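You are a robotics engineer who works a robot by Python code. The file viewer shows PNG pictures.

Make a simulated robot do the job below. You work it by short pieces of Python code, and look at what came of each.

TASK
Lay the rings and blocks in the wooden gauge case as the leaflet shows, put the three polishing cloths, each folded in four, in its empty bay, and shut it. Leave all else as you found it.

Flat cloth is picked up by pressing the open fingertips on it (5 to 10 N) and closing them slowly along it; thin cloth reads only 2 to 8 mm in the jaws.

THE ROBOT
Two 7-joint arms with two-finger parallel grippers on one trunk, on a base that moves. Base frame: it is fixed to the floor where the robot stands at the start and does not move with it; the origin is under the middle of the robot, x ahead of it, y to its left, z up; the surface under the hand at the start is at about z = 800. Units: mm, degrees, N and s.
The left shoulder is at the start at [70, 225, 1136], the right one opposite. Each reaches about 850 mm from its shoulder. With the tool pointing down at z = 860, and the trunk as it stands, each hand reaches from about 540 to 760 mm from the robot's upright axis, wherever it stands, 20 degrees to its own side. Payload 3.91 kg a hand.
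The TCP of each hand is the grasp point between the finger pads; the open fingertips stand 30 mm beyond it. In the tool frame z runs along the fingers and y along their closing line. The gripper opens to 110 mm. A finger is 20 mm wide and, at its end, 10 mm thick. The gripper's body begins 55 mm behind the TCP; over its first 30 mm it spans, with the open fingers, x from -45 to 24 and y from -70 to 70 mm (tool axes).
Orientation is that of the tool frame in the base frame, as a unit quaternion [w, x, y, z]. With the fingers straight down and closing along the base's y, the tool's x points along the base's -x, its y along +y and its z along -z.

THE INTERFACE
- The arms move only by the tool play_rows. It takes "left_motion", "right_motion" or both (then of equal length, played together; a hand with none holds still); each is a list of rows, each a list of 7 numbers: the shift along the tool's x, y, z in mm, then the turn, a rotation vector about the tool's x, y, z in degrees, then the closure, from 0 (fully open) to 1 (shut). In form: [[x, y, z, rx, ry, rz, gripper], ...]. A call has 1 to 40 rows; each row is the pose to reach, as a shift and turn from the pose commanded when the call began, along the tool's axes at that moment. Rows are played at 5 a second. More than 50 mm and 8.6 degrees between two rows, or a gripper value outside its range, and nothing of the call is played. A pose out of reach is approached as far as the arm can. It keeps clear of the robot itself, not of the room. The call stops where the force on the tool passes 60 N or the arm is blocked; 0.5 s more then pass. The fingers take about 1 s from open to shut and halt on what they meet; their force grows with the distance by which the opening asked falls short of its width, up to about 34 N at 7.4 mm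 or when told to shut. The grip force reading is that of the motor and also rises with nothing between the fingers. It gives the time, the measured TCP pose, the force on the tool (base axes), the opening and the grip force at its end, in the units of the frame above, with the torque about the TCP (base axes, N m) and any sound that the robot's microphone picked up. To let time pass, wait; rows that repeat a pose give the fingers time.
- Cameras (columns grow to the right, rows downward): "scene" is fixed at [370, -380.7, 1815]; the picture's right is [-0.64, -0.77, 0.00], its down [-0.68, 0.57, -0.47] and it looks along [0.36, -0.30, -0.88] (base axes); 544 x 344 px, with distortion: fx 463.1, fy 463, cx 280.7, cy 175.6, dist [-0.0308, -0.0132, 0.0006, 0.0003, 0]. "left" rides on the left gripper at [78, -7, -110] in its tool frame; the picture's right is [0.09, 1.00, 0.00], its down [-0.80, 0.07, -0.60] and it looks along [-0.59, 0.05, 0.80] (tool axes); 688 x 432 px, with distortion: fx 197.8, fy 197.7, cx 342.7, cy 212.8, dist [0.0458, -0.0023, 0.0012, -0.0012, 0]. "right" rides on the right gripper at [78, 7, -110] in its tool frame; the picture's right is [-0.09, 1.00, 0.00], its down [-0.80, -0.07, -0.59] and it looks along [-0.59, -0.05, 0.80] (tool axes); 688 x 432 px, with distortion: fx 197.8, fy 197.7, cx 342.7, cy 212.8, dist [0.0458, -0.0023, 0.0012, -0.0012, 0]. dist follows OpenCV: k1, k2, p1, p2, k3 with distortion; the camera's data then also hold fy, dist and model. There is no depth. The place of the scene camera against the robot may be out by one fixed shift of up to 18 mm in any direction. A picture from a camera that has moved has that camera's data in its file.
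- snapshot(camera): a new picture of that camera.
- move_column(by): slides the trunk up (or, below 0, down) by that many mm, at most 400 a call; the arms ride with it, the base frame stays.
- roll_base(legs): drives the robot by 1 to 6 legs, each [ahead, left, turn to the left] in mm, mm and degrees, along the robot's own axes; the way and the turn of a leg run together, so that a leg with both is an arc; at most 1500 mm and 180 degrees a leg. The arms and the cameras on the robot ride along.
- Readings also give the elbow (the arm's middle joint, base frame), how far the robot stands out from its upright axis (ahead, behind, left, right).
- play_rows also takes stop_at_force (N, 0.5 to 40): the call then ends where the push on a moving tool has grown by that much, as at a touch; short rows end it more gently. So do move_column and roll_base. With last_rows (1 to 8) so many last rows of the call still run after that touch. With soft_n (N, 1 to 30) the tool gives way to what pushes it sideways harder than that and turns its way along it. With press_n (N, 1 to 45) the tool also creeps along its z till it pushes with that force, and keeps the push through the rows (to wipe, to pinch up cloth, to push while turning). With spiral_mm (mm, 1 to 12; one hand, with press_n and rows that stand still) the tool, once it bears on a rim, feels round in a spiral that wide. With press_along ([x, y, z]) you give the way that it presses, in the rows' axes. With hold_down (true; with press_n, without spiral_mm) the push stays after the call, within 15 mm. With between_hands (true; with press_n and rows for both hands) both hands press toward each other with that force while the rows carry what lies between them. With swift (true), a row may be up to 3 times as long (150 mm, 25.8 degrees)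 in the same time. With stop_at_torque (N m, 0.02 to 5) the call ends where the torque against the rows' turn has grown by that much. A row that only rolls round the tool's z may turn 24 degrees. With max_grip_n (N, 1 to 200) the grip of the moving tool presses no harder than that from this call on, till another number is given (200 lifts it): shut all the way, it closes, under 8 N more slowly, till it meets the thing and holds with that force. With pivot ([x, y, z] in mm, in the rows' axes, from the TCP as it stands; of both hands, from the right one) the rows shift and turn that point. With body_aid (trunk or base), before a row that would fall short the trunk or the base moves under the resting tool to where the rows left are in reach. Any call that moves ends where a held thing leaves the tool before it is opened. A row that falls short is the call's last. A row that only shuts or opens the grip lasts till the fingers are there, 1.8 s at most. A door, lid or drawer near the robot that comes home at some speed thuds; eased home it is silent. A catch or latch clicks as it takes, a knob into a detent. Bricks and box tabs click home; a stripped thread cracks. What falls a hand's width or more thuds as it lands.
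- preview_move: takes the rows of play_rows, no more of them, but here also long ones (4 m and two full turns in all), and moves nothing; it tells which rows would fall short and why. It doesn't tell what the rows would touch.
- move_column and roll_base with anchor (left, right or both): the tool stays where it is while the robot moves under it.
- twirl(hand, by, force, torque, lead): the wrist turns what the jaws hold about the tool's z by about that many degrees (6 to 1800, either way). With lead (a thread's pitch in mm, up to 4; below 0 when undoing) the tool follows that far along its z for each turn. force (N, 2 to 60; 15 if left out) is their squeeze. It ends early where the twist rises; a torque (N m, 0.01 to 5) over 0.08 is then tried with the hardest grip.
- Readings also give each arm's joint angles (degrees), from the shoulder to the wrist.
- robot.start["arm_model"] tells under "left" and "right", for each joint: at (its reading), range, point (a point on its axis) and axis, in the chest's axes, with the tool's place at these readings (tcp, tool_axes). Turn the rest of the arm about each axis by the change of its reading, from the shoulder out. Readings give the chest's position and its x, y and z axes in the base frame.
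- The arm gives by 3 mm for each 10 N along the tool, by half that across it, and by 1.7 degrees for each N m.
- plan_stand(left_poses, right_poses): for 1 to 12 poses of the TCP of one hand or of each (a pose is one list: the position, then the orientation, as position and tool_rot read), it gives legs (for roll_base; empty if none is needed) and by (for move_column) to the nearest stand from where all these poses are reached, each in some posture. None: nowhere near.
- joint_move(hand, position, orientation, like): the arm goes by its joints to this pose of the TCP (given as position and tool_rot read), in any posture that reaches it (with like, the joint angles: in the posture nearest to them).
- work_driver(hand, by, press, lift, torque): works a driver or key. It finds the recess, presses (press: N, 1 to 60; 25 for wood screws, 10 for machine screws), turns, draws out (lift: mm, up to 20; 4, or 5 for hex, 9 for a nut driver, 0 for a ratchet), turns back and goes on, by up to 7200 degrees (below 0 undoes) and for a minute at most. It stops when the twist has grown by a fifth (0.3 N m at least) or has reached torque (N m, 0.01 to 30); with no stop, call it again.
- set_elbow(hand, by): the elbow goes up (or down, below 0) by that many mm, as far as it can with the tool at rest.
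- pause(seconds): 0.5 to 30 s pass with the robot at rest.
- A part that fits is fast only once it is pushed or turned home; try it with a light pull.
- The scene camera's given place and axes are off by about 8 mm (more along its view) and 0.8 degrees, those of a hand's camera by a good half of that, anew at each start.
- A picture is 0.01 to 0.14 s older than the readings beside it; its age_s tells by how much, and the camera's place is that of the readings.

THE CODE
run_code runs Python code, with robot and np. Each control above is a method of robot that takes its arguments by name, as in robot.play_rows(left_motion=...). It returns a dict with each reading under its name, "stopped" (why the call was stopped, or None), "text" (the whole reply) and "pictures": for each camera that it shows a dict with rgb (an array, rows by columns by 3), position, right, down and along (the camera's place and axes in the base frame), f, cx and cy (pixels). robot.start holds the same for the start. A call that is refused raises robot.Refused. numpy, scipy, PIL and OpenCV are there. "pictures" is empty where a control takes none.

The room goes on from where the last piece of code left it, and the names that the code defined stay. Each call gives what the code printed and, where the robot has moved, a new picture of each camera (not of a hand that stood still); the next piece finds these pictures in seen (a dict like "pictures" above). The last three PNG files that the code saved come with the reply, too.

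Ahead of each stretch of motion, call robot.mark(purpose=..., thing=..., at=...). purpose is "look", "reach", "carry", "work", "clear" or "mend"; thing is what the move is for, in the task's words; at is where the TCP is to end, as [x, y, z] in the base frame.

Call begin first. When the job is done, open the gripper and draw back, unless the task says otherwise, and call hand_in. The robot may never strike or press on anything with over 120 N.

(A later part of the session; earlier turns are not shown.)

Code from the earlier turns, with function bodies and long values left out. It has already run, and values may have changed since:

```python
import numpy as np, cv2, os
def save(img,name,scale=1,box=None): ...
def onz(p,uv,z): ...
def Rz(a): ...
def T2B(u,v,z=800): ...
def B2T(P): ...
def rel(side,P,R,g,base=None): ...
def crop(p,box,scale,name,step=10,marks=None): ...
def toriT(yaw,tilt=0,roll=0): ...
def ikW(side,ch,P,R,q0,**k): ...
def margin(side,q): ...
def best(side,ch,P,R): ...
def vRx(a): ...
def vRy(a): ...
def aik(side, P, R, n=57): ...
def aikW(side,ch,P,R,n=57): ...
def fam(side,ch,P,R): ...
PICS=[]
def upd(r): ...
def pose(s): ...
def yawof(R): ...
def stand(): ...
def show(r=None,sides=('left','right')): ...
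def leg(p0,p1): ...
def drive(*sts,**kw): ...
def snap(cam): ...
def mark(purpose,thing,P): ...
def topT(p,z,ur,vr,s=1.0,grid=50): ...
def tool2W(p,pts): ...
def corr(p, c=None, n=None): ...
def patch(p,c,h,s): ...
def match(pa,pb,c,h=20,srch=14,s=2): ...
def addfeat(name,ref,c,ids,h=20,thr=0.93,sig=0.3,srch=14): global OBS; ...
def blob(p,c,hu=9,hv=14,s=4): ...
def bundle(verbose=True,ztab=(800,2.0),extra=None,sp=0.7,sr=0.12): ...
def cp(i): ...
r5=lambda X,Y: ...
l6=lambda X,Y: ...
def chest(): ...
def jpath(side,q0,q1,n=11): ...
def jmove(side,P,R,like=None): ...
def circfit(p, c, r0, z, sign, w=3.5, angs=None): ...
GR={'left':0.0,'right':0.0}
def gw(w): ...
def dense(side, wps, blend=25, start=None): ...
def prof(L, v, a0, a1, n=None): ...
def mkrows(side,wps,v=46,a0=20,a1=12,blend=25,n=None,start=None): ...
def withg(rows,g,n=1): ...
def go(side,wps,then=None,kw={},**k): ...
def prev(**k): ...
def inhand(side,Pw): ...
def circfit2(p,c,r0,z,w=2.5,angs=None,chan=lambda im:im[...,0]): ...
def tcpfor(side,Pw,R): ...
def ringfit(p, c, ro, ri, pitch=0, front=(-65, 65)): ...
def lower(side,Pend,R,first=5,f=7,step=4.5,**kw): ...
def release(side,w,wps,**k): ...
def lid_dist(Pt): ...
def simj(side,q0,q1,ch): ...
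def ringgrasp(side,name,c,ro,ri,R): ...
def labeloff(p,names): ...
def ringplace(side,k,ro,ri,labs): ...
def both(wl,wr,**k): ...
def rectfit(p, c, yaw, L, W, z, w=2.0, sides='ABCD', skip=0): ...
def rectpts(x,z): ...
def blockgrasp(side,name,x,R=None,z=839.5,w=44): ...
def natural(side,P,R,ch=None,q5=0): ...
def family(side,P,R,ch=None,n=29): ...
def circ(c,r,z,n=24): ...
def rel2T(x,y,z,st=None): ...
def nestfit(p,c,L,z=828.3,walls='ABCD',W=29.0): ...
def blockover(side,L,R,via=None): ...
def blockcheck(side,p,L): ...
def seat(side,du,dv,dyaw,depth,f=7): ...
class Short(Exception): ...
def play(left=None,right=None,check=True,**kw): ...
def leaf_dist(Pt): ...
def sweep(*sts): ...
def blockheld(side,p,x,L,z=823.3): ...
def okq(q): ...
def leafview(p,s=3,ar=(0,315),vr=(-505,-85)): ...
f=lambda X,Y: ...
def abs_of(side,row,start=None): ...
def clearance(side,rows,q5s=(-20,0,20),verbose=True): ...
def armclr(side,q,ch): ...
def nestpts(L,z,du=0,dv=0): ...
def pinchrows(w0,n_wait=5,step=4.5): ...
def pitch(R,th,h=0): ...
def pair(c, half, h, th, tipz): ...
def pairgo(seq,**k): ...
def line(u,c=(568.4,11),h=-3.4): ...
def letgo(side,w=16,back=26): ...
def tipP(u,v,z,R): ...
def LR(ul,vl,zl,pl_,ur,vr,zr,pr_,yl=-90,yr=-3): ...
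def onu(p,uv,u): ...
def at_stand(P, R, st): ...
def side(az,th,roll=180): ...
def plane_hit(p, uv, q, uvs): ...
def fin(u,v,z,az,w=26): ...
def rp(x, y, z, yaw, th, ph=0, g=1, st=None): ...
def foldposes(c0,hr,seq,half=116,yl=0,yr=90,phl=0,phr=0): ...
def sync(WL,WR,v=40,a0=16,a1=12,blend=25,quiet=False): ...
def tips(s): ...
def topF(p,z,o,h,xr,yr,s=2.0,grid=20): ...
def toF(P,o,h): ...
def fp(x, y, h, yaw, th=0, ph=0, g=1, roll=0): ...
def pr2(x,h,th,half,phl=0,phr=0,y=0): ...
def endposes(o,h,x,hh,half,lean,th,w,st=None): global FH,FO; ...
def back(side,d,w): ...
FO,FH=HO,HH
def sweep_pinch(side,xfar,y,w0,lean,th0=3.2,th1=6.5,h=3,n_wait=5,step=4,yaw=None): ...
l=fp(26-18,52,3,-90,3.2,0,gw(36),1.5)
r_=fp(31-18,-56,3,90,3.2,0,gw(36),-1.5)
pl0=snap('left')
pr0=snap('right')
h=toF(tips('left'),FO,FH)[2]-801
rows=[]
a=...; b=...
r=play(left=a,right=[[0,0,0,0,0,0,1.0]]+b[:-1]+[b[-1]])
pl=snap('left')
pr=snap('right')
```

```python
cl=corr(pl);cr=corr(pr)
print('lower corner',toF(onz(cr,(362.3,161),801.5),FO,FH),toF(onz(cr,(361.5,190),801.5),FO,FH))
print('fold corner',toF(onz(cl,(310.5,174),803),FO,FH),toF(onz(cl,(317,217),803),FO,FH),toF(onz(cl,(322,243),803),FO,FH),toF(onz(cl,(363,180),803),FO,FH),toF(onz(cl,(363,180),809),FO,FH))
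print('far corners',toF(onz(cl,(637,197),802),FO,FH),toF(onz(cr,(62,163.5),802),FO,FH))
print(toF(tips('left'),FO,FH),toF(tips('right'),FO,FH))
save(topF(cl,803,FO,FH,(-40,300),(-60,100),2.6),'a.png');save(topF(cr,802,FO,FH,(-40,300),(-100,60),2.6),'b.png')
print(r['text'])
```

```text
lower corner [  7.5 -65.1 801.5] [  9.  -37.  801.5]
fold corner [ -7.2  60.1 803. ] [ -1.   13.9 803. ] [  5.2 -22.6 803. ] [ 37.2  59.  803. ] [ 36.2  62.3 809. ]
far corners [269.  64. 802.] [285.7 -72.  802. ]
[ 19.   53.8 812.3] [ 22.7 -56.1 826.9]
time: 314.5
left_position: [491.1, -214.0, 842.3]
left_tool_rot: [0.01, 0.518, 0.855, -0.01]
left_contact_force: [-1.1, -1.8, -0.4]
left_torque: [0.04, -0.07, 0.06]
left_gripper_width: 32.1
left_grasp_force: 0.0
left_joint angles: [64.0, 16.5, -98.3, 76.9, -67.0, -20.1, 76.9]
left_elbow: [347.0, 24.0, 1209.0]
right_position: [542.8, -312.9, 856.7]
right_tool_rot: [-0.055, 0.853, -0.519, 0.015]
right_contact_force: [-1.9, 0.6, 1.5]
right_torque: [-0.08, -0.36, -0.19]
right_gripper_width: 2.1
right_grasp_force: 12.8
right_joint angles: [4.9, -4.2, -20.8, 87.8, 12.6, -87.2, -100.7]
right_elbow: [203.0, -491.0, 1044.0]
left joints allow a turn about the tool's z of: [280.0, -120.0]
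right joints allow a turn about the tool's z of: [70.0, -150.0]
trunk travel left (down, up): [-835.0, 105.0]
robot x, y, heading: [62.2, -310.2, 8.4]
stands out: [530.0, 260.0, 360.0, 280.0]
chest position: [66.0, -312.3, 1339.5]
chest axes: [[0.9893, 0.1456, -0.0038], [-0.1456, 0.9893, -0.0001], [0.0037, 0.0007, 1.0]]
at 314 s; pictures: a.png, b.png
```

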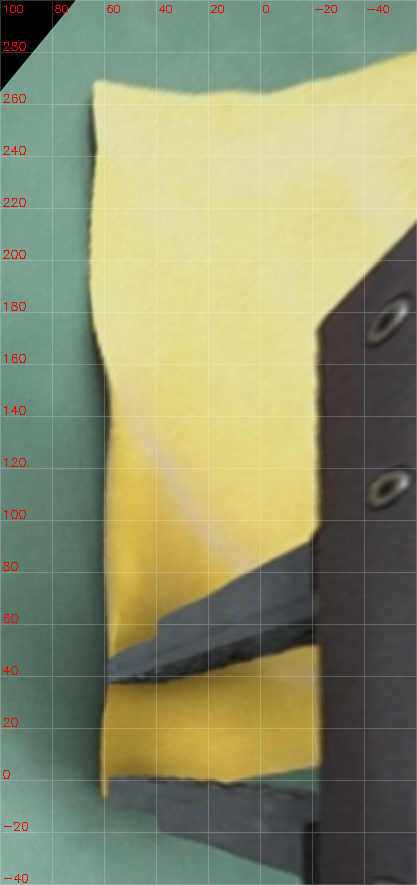

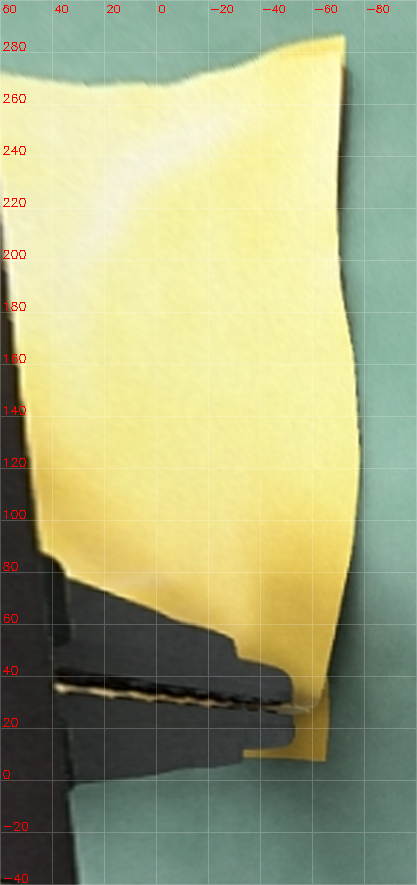

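```python
mark('mend','yellow polishing cloth',fp(26,-54,3,90)[0])
a,b=sync([fp(24,48,8,-90,0,0,gw(44),1.5)],[fp(36,-54,7,90,2,0,1,-1.5)],v=14,a0=8,a1=6)
r=play(left=a,right=b)
GR['right']=gw(22)
a,b=sync([fp(24,48,5,-90,0,0,gw(44),1.5),fp(24,48,4,-90,0,0,gw(44),1.5)],[fp(30,-54,7,90,1.7,0,gw(42),-1.5),fp(26,-54,4,90,1.7,0,gw(48),-1.5)],v=4,a0=4,a1=3,blend=2)
r=play(left=[a[0]]+a,right=[[0,0,0,0,0,0,gw(22)]]+b);show(r)
pl=snap('left');pr=snap('right')
crop(pl,(280,140,460,260),6,'a.png');crop(pr,(240,140,420,260),6,'b.png')
```

```text
rows 3 tips apart 103..111 end 103
rows 4 tips apart 102..103 end 102
t 316.7 stopped None stand [ 152.7 -277.1   25.9] chest z 1339.5
  | left joints allow a turn about the tool's z of: [160.0, -140.0]
  | right joints allow a turn about the tool's z of: [50.0, -150.0]
  left T [541.1 -57.3 835. ] yaw -45.4 z [0.014, -0.018, -1.0] w 44.1 gf 0.0 F [-0.1 -0.9  1.1] q [64, 15, -99, 73, -66, -20, 75]
  right T [ 614.1 -130.2  835. ] yaw 135.2 z [0.007, 0.039, -0.999] w 48.0 gf 0.1 F [-0.7  0.3  3.1] q [9, -5, -21, 80, 12, -88, -100]
at 317 s; pictures: scene, right, left, a.png, b.png
```

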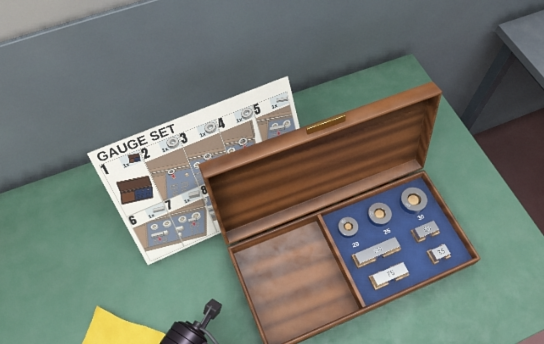

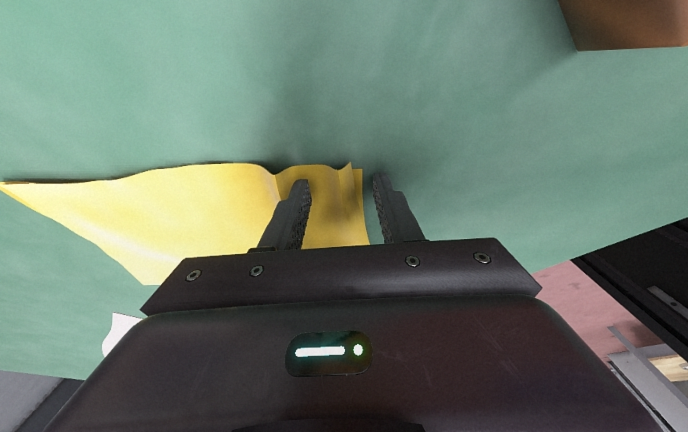

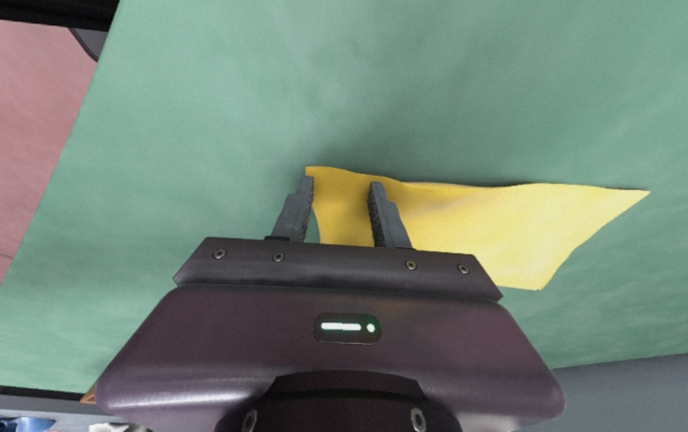

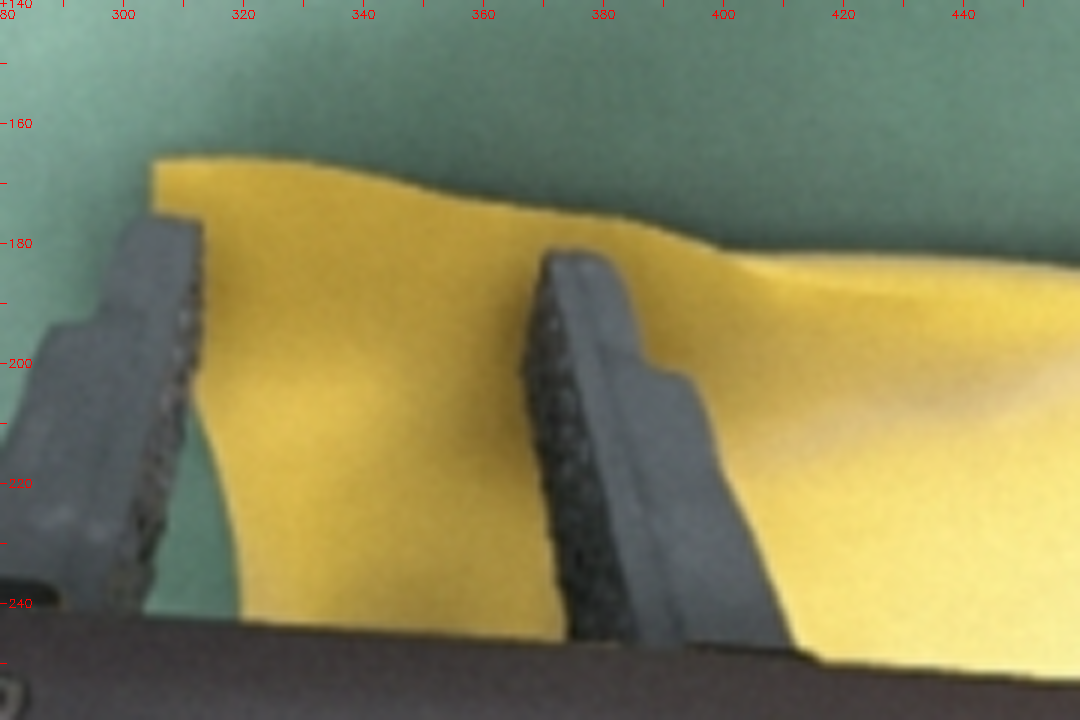

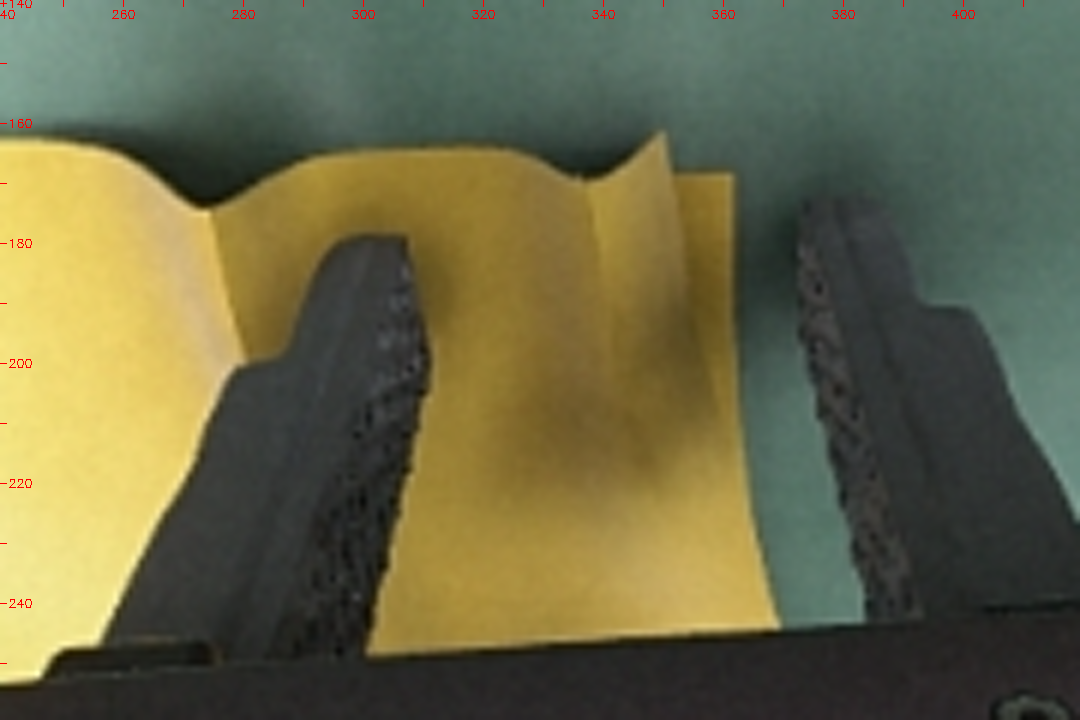

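```python
def sweep_rows(side,xfar,y,ws,lean,D,w_prev,yaw=None):
    # the inner finger rests at xfar; D is how much lower the outer finger's edge runs
    sg=1 if side=='left' else -1;yaw=-90*sg if yaw is None else yaw
    h=toF(tips(side),FO,FH)[2]-801;rows=[];wl=w_prev
    for w in ws:
        wl=max(wl,3);th=np.degrees(np.arctan(D/(max(wl,10)+5)))
        P,R,_=fp(xfar-wl/2,y,h,yaw,th,0,1,sg*lean);rows.append(rel(side,P,R,gw(w) if w else 1.0));wl=w
    return rows
mark('work','yellow polishing cloth',fp(45,48,0,-90)[0])
a=sweep_rows('left',46,48,[44]*5+[44,40,36,32,28,24,24],1.5,0,44);b=sweep_rows('right',50,-54,[48]*5+[44,40,36,32,28,24,24],1.5,1.5,48)
r=play(left=a,right=b,press_n=9);show(r)
pl=snap('left');pr=snap('right')
crop(pl,(280,140,460,260),6,'a.png');crop(pr,(240,140,420,260),6,'b.png')
```

```text
t 319.8 stopped None stand [ 152.6 -277.2   25.9] chest z 1339.6
  | left joints allow a turn about the tool's z of: [160.0, -140.0]
  | right joints allow a turn about the tool's z of: [20.0, -150.0]
  left T [546.7 -51.7 831.6] yaw -44.9 z [0.015, -0.024, -1.0] w 23.1 gf 0.6 F [-3.3 -2.2  6.2] q [64, 14, -98, 71, -65, -18, 73]
  right T [ 621.1 -121.9  832.3] yaw 134.8 z [0.013, 0.054, -0.998] w 24.0 gf 1.2 F [-3.2 -1.6  8.4] q [10, -6, -20, 77, 11, -86, -100]
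at 320 s; pictures: scene, right, left, a.png, b.png
```

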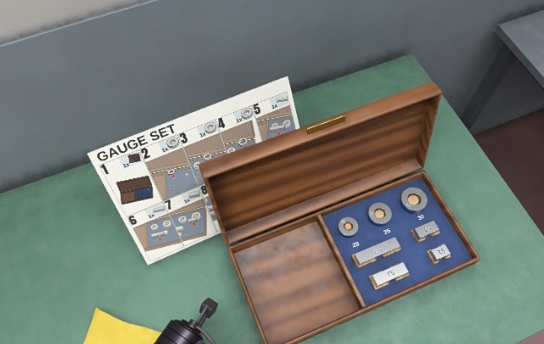

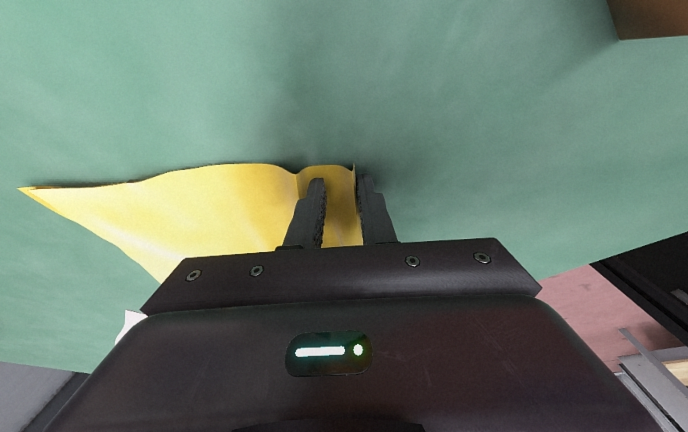

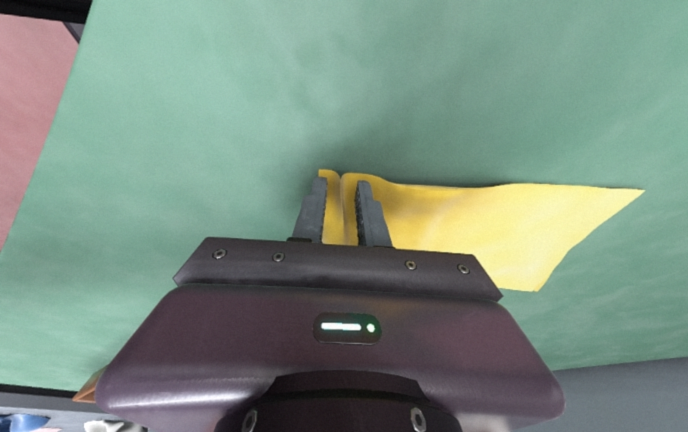

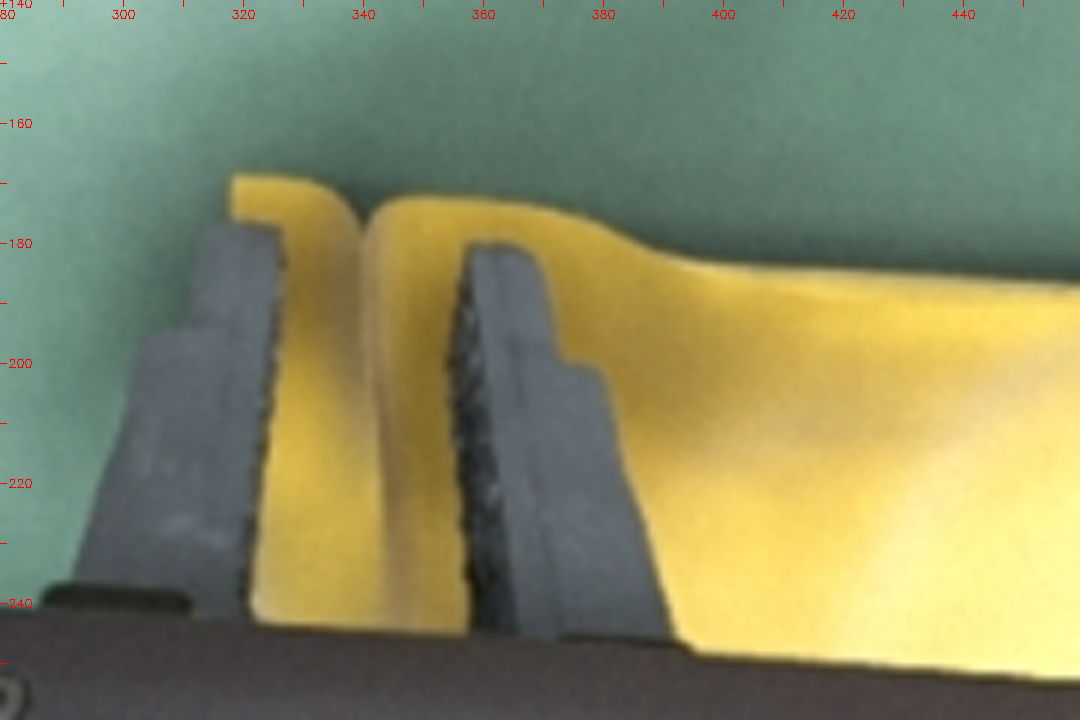

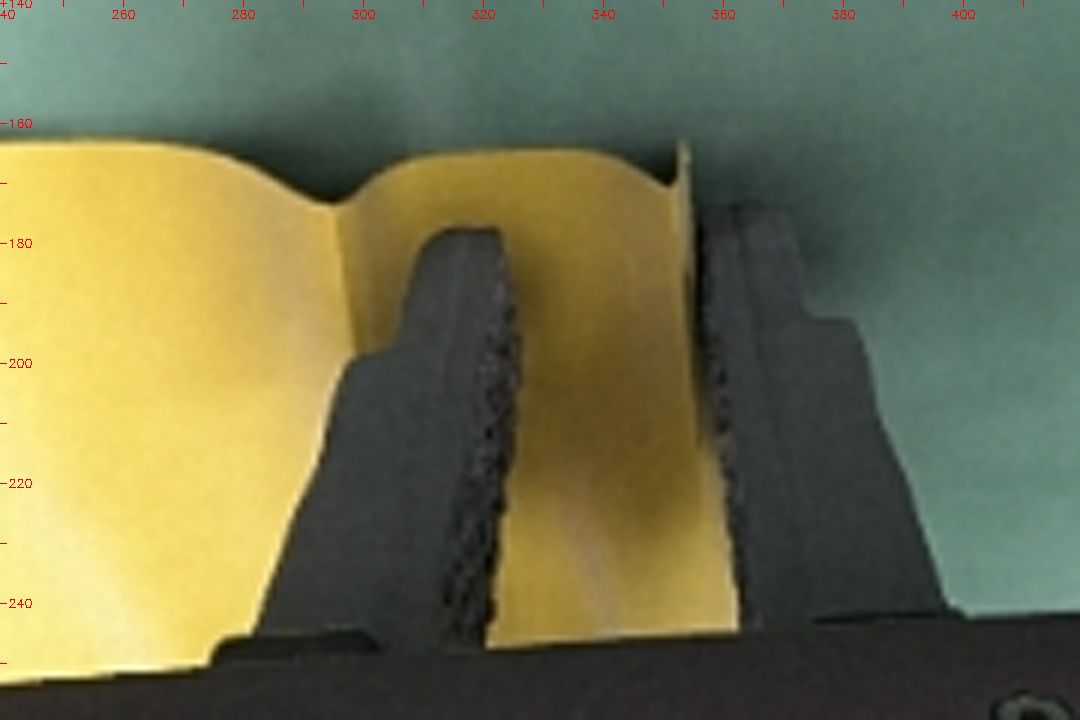

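```python
cr=corr(pr);p0=PICS[-3];print(p0['cam'],p0['t'])
save(np.hstack([topF(corr(p0),802,FO,FH,(-10,310),(-100,20),3.2),topF(cr,802,FO,FH,(-10,310),(-100,20),3.2)]),'a.png')
im=pr['rgb'][150:200,270:380].astype(float);save((np.clip(im/140,0,1)**0.6*255).astype(np.uint8),'b.png',10)
```

```text
right 316.7
at 320 s; pictures: a.png, b.png
```

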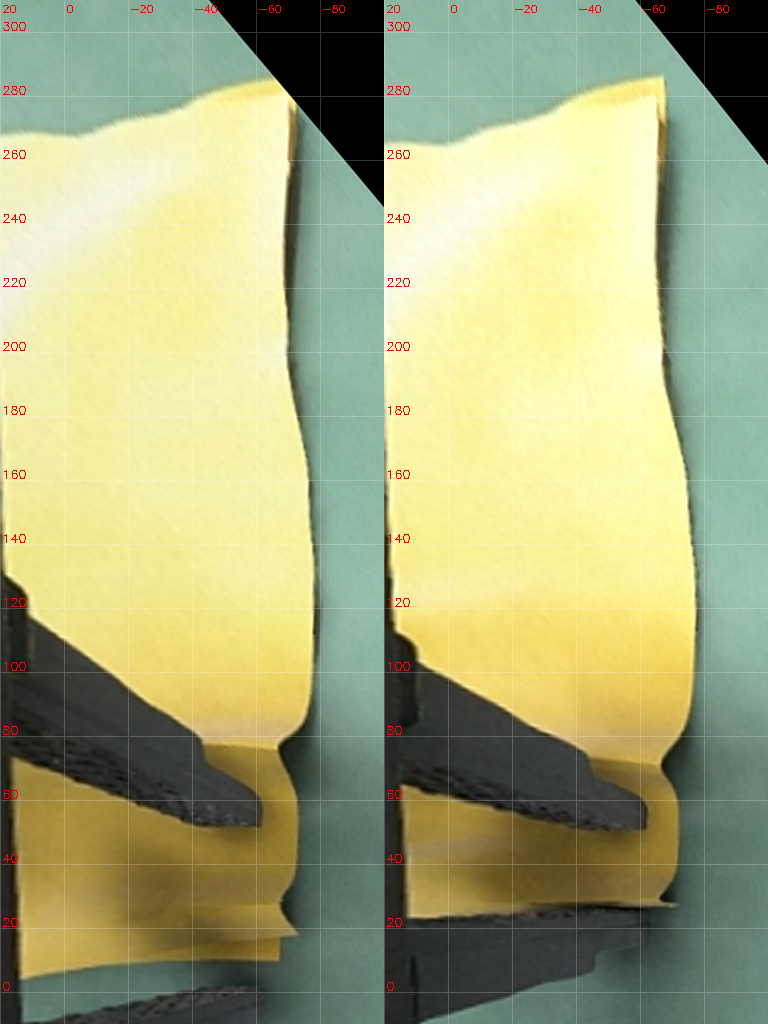

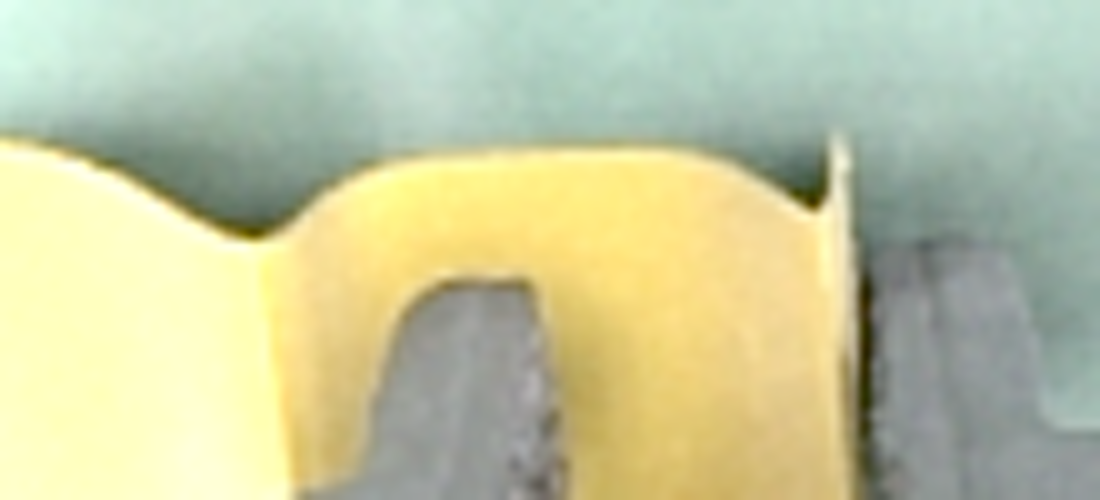

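```python
a=sweep_rows('left',46,48,[20,16,12,8,0,0,0],1.5,0,24);b=sweep_rows('right',50,-54,[20,16,12,8,0,0,0],1.5,1.6,24)
r=play(left=a,right=b,press_n=9);show(r)
pr0=snap('right');crop(pr0,(240,140,420,260),6,'c.png')
a,b=sync([fp(46,49,30,-90,3,0,1,2)],[fp(50,-54,30,90,5,0,1,-2)],v=14,a0=8,a1=6)
r=play(left=a,right=b);show(r)
pl=snap('left');pr=snap('right')
crop(pl,(280,120,460,260),6,'a.png');crop(pr,(240,120,420,260),6,'b.png')
```

```text
t 321.5 stopped None stand [ 152.7 -277.1   25.9] chest z 1339.6
  | left joints allow a turn about the tool's z of: [170.0, -140.0]
  | right joints allow a turn about the tool's z of: [10.0, -150.0]
  left T [555.  -42.7 831.6] yaw -45.0 z [0.022, -0.02, -1.0] w 6.9 gf 5.0 F [-3.4 -4.4  9.6] q [64, 14, -98, 69, -65, -18, 72]
  right T [ 628.6 -113.7  832.4] yaw 135.2 z [0.058, 0.095, -0.994] w 3.0 gf 24.3 F [-2.7  1.2  7.8] q [10, -7, -20, 77, 11, -82, -100]
rows 4 tips apart 101..103 end 103
t 322.8 stopped None stand [ 152.7 -277.1   25.9] chest z 1339.5
  | left joints allow a turn about the tool's z of: [160.0, -150.0]
  | right joints allow a turn about the tool's z of: [30.0, -160.0]
  left T [554.1 -40.4 857.4] yaw -44.9 z [0.067, 0.012, -0.998] w 2.4 gf 33.8 F [ 2.6 -3.5 -3.1] q [66, 17, -97, 77, -67, -22, 76]
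  right T [ 630.9 -115.   858.1] yaw 134.7 z [0.041, 0.091, -0.995] w 3.0 gf 24.4 F [-4.4  2.3  0.5] q [10, -6, -20, 81, 11, -88, -99]
at 323 s; pictures: scene, right, left, c.png, a.png, b.png
```

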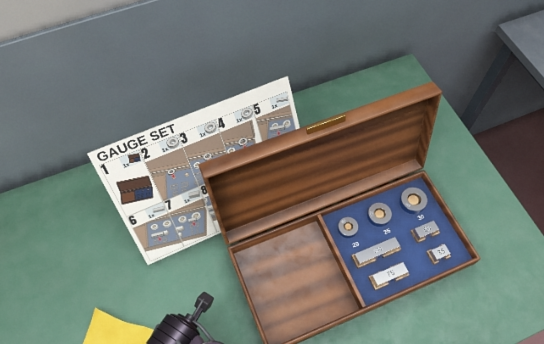

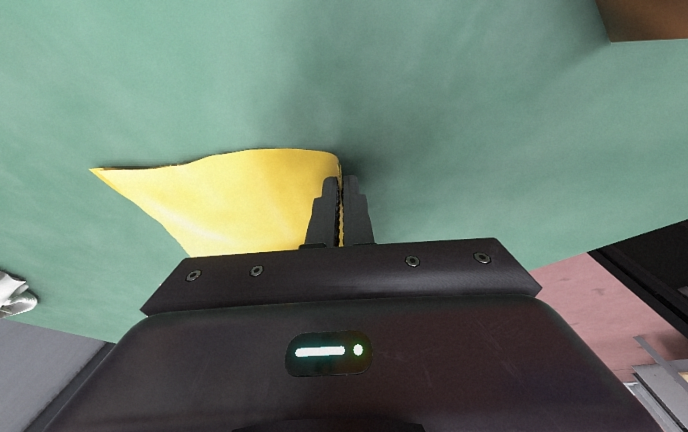

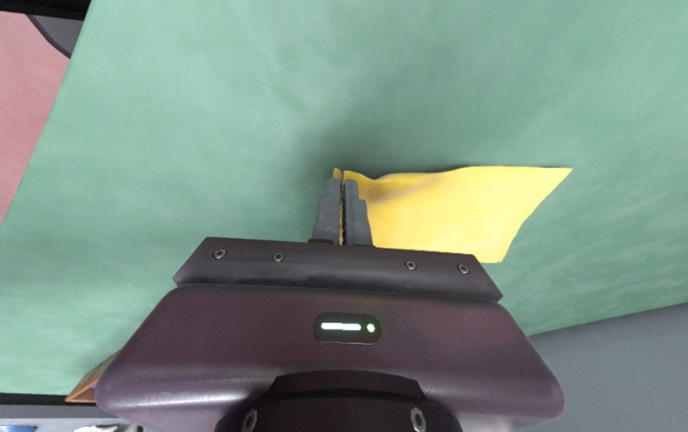

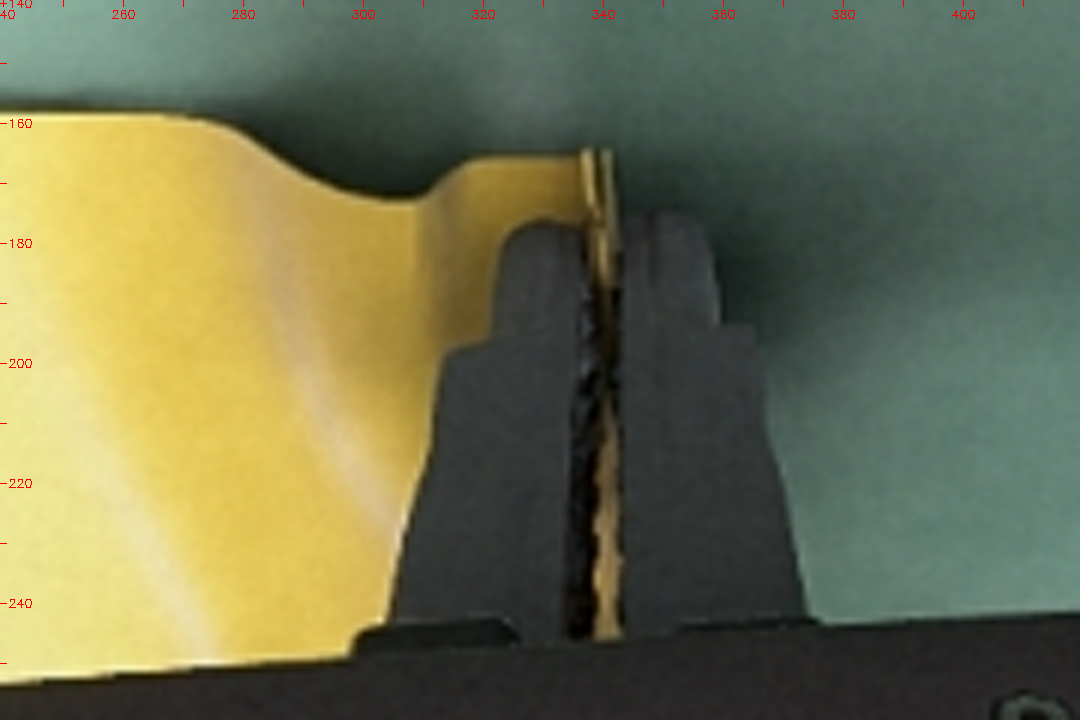

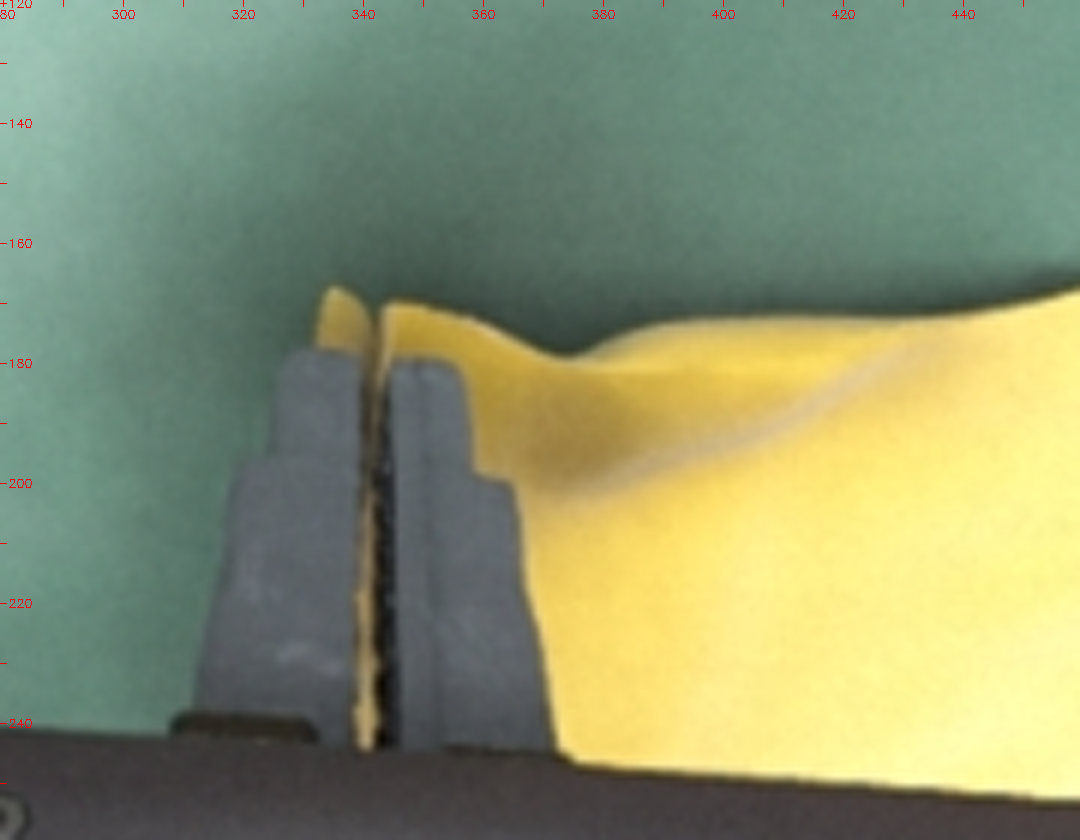

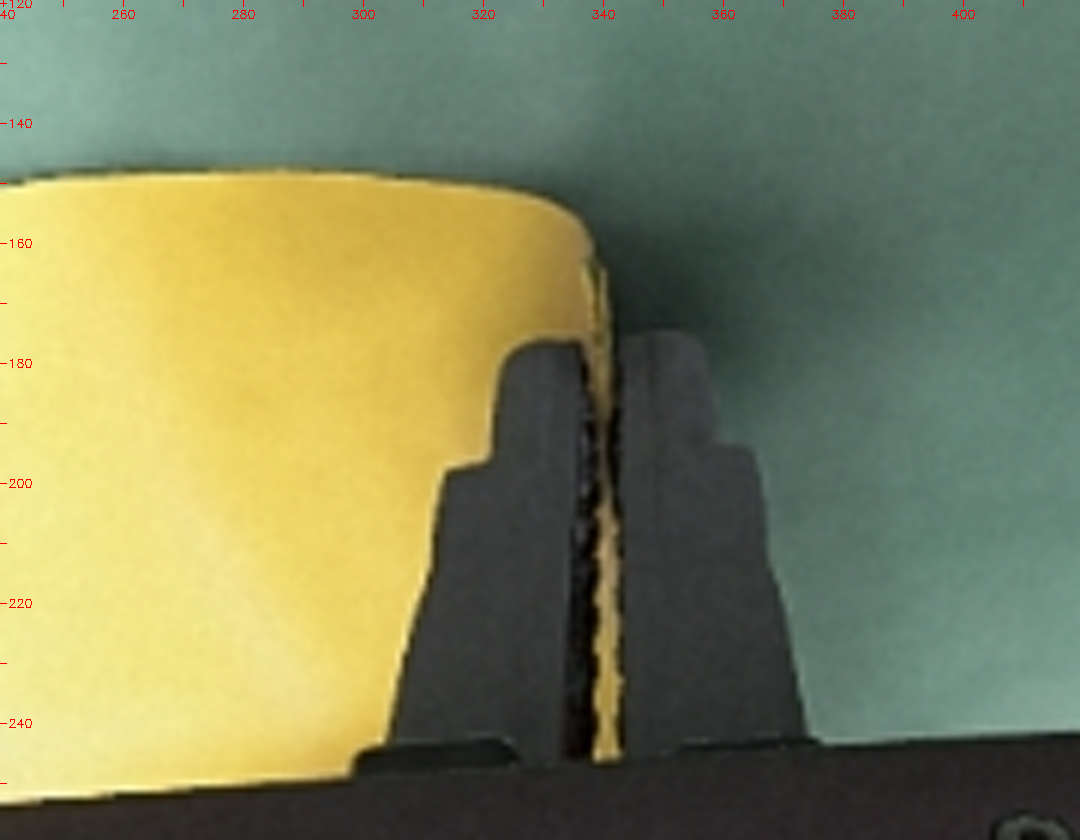

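```python
def rpair(x,y,z,hr,th,half=49.5,lean=2,dx=0,g=1):
    # side-by-side hands, given in the robot's own frame
    u0,v0,h0=stand();o=(Rz(h0)@[x,y,0])[:2]+[u0,v0];out=[]
    for sg in (1,-1):
        T=Rz(h0+hr)@np.array([-sg*dx/2,sg*half,0.])+[o[0],o[1],z];R=pitch(pitch(toriT(h0+hr-90*sg),sg*lean,h0+hr-90),th,h0+hr)
        out.append((T2B(*T)-30*R[:,2],R,g))
    return out
u0,v0,h0=stand();c=Rz(-h0)@(B2T((tips('left')+tips('right'))/2)-[u0,v0,0]);print(c)
W=[rpair(c[0]+35,c[1]+12,900,19,14,dx=3),rpair(c[0]+50,c[1]+20,1000,12,32,dx=2),rpair(470,0,1090,0,48)]
mark('carry','yellow polishing cloth',T2B(650,-377,845))
a,b=sync([w[0] for w in W],[w[1] for w in W],v=30,a0=12,a1=8)
r=play(left=a,right=b);show(r)
pl=snap('left');pr=snap('right');save(pl,'l.png',2);save(pr,'r.png',2)
```

```text
[484.8 -12.1 827.9]
rows 13 tips apart 98..105 end 99
t 326.1 stopped None stand [ 152.7 -277.1   25.9] chest z 1339.5
  | left joints allow a turn about the tool's z of: [150.0, -60.0]
  | right joints allow a turn about the tool's z of: [150.0, -160.0]
  left T [ 533.7  -37.  1109.6] yaw -64.6 z [0.68, 0.295, -0.671] w 2.4 gf 33.7 F [-2.  -0.3 -2. ] q [117, 12, -120, 129, -74, -38, 116]
  right T [ 579.5 -126.5 1110.5] yaw 116.4 z [0.65, 0.355, -0.672] w 3.0 gf 23.8 F [-1.3  0.5  0.9] q [38, 36, -72, 132, 29, -93, -43]
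at 327 s; pictures: scene, right, left, l.png, r.png
```

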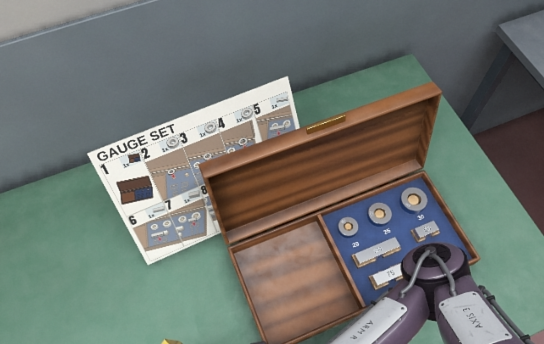

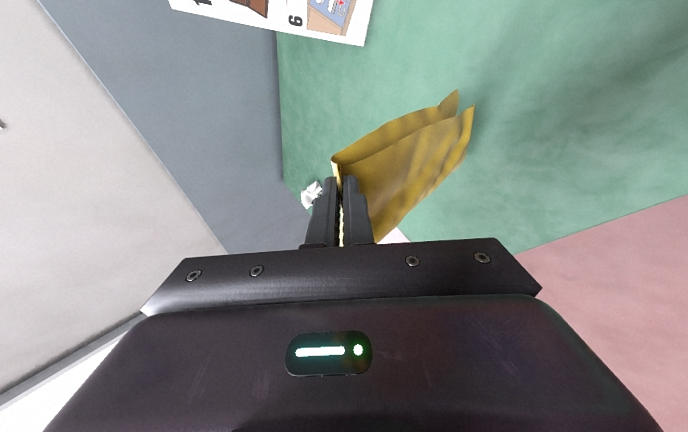

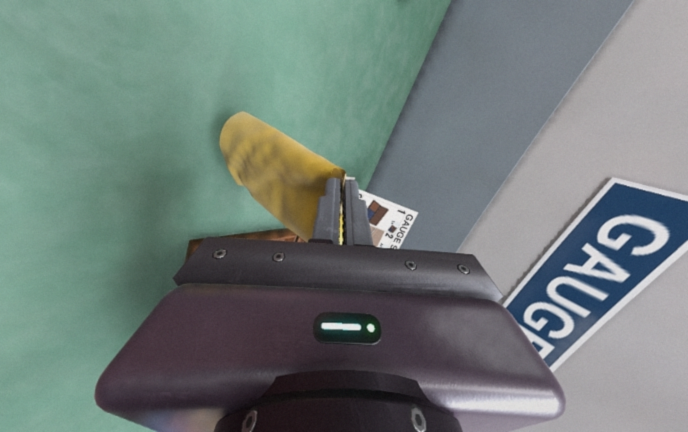

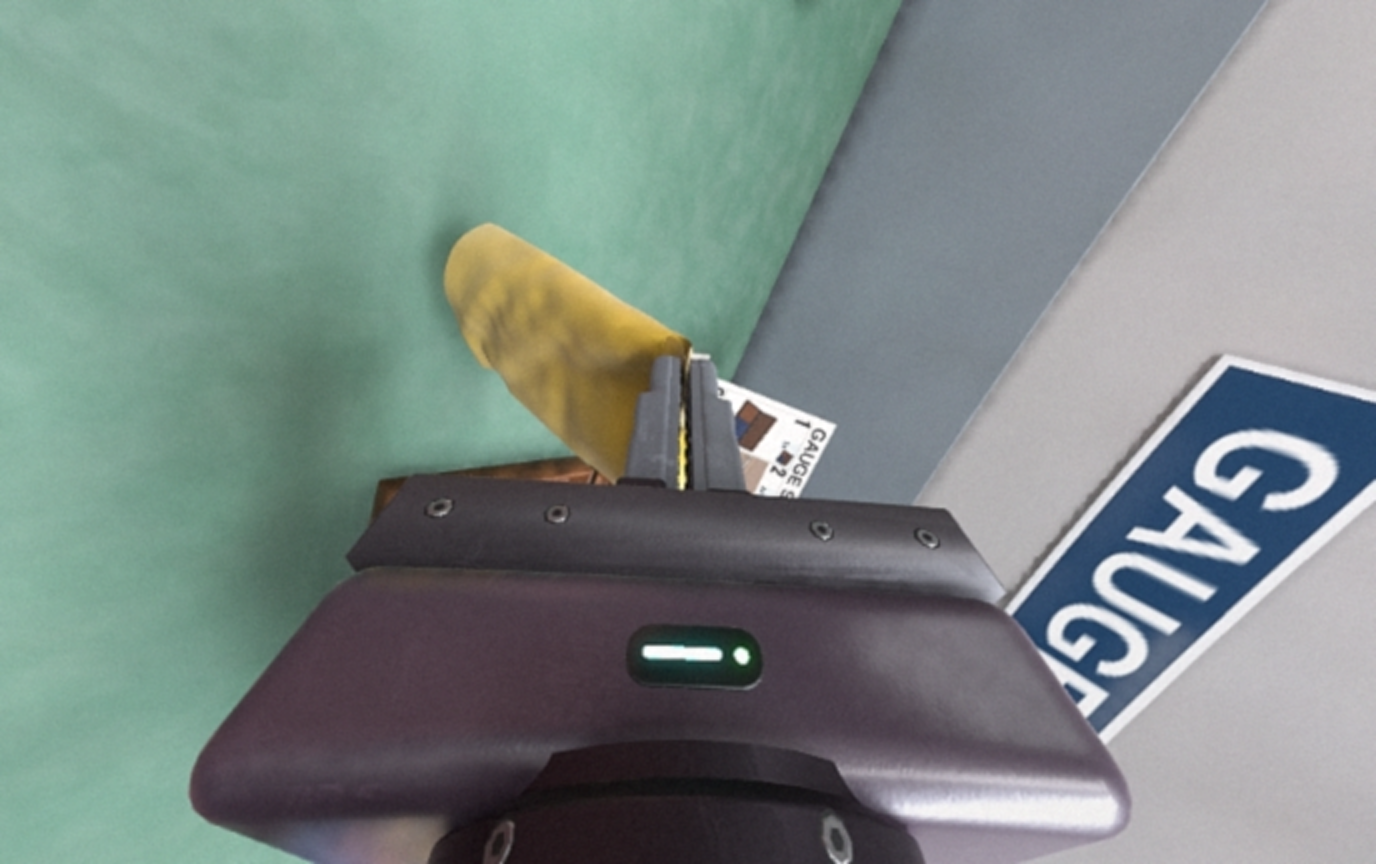

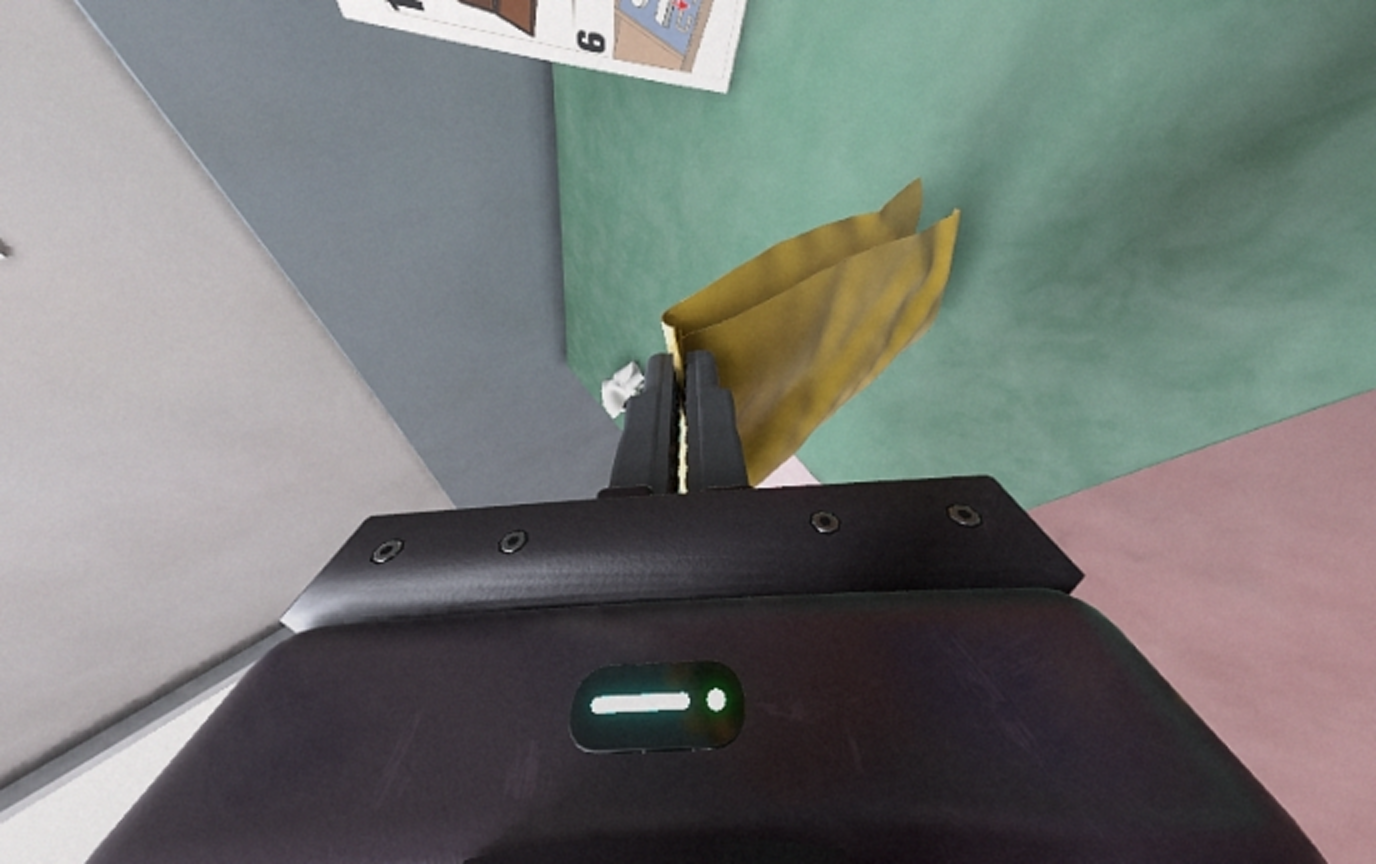

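```python
S4=(105,-377,0);sweep(S4)
r=drive(S4);show(r)
pl=snap('left');pr=snap('right');save(pl,'l.png',2);save(pr,'r.png',2)
print(B2T(tips('left')),B2T(tips('right')))
```

```text
clearance lid, leaflet {'left': [251.0, 375.0], 'right': [227.0, 355.0]} axis to table leg 592
t 329.5 stopped None stand [ 103.4 -378.5    0. ] chest z 1339.5
  left T [ 553.  -325.3 1109.7] yaw -90.1 z [0.743, -0.027, -0.669] w 2.4 gf 33.7 F [-1.3  1.2 -0.8] q [117, 12, -120, 129, -74, -38, 116]
  right T [ 556.2 -425.5 1110.4] yaw 90.8 z [0.739, 0.042, -0.672] w 3.0 gf 23.8 F [-0.2  2.2  2.2] q [38, 36, -72, 132, 29, -93, -43]
[ 575.3 -326.1 1089.6] [ 578.4 -424.3 1090.2]
at 331 s; pictures: scene, right, left, l.png, r.png
```

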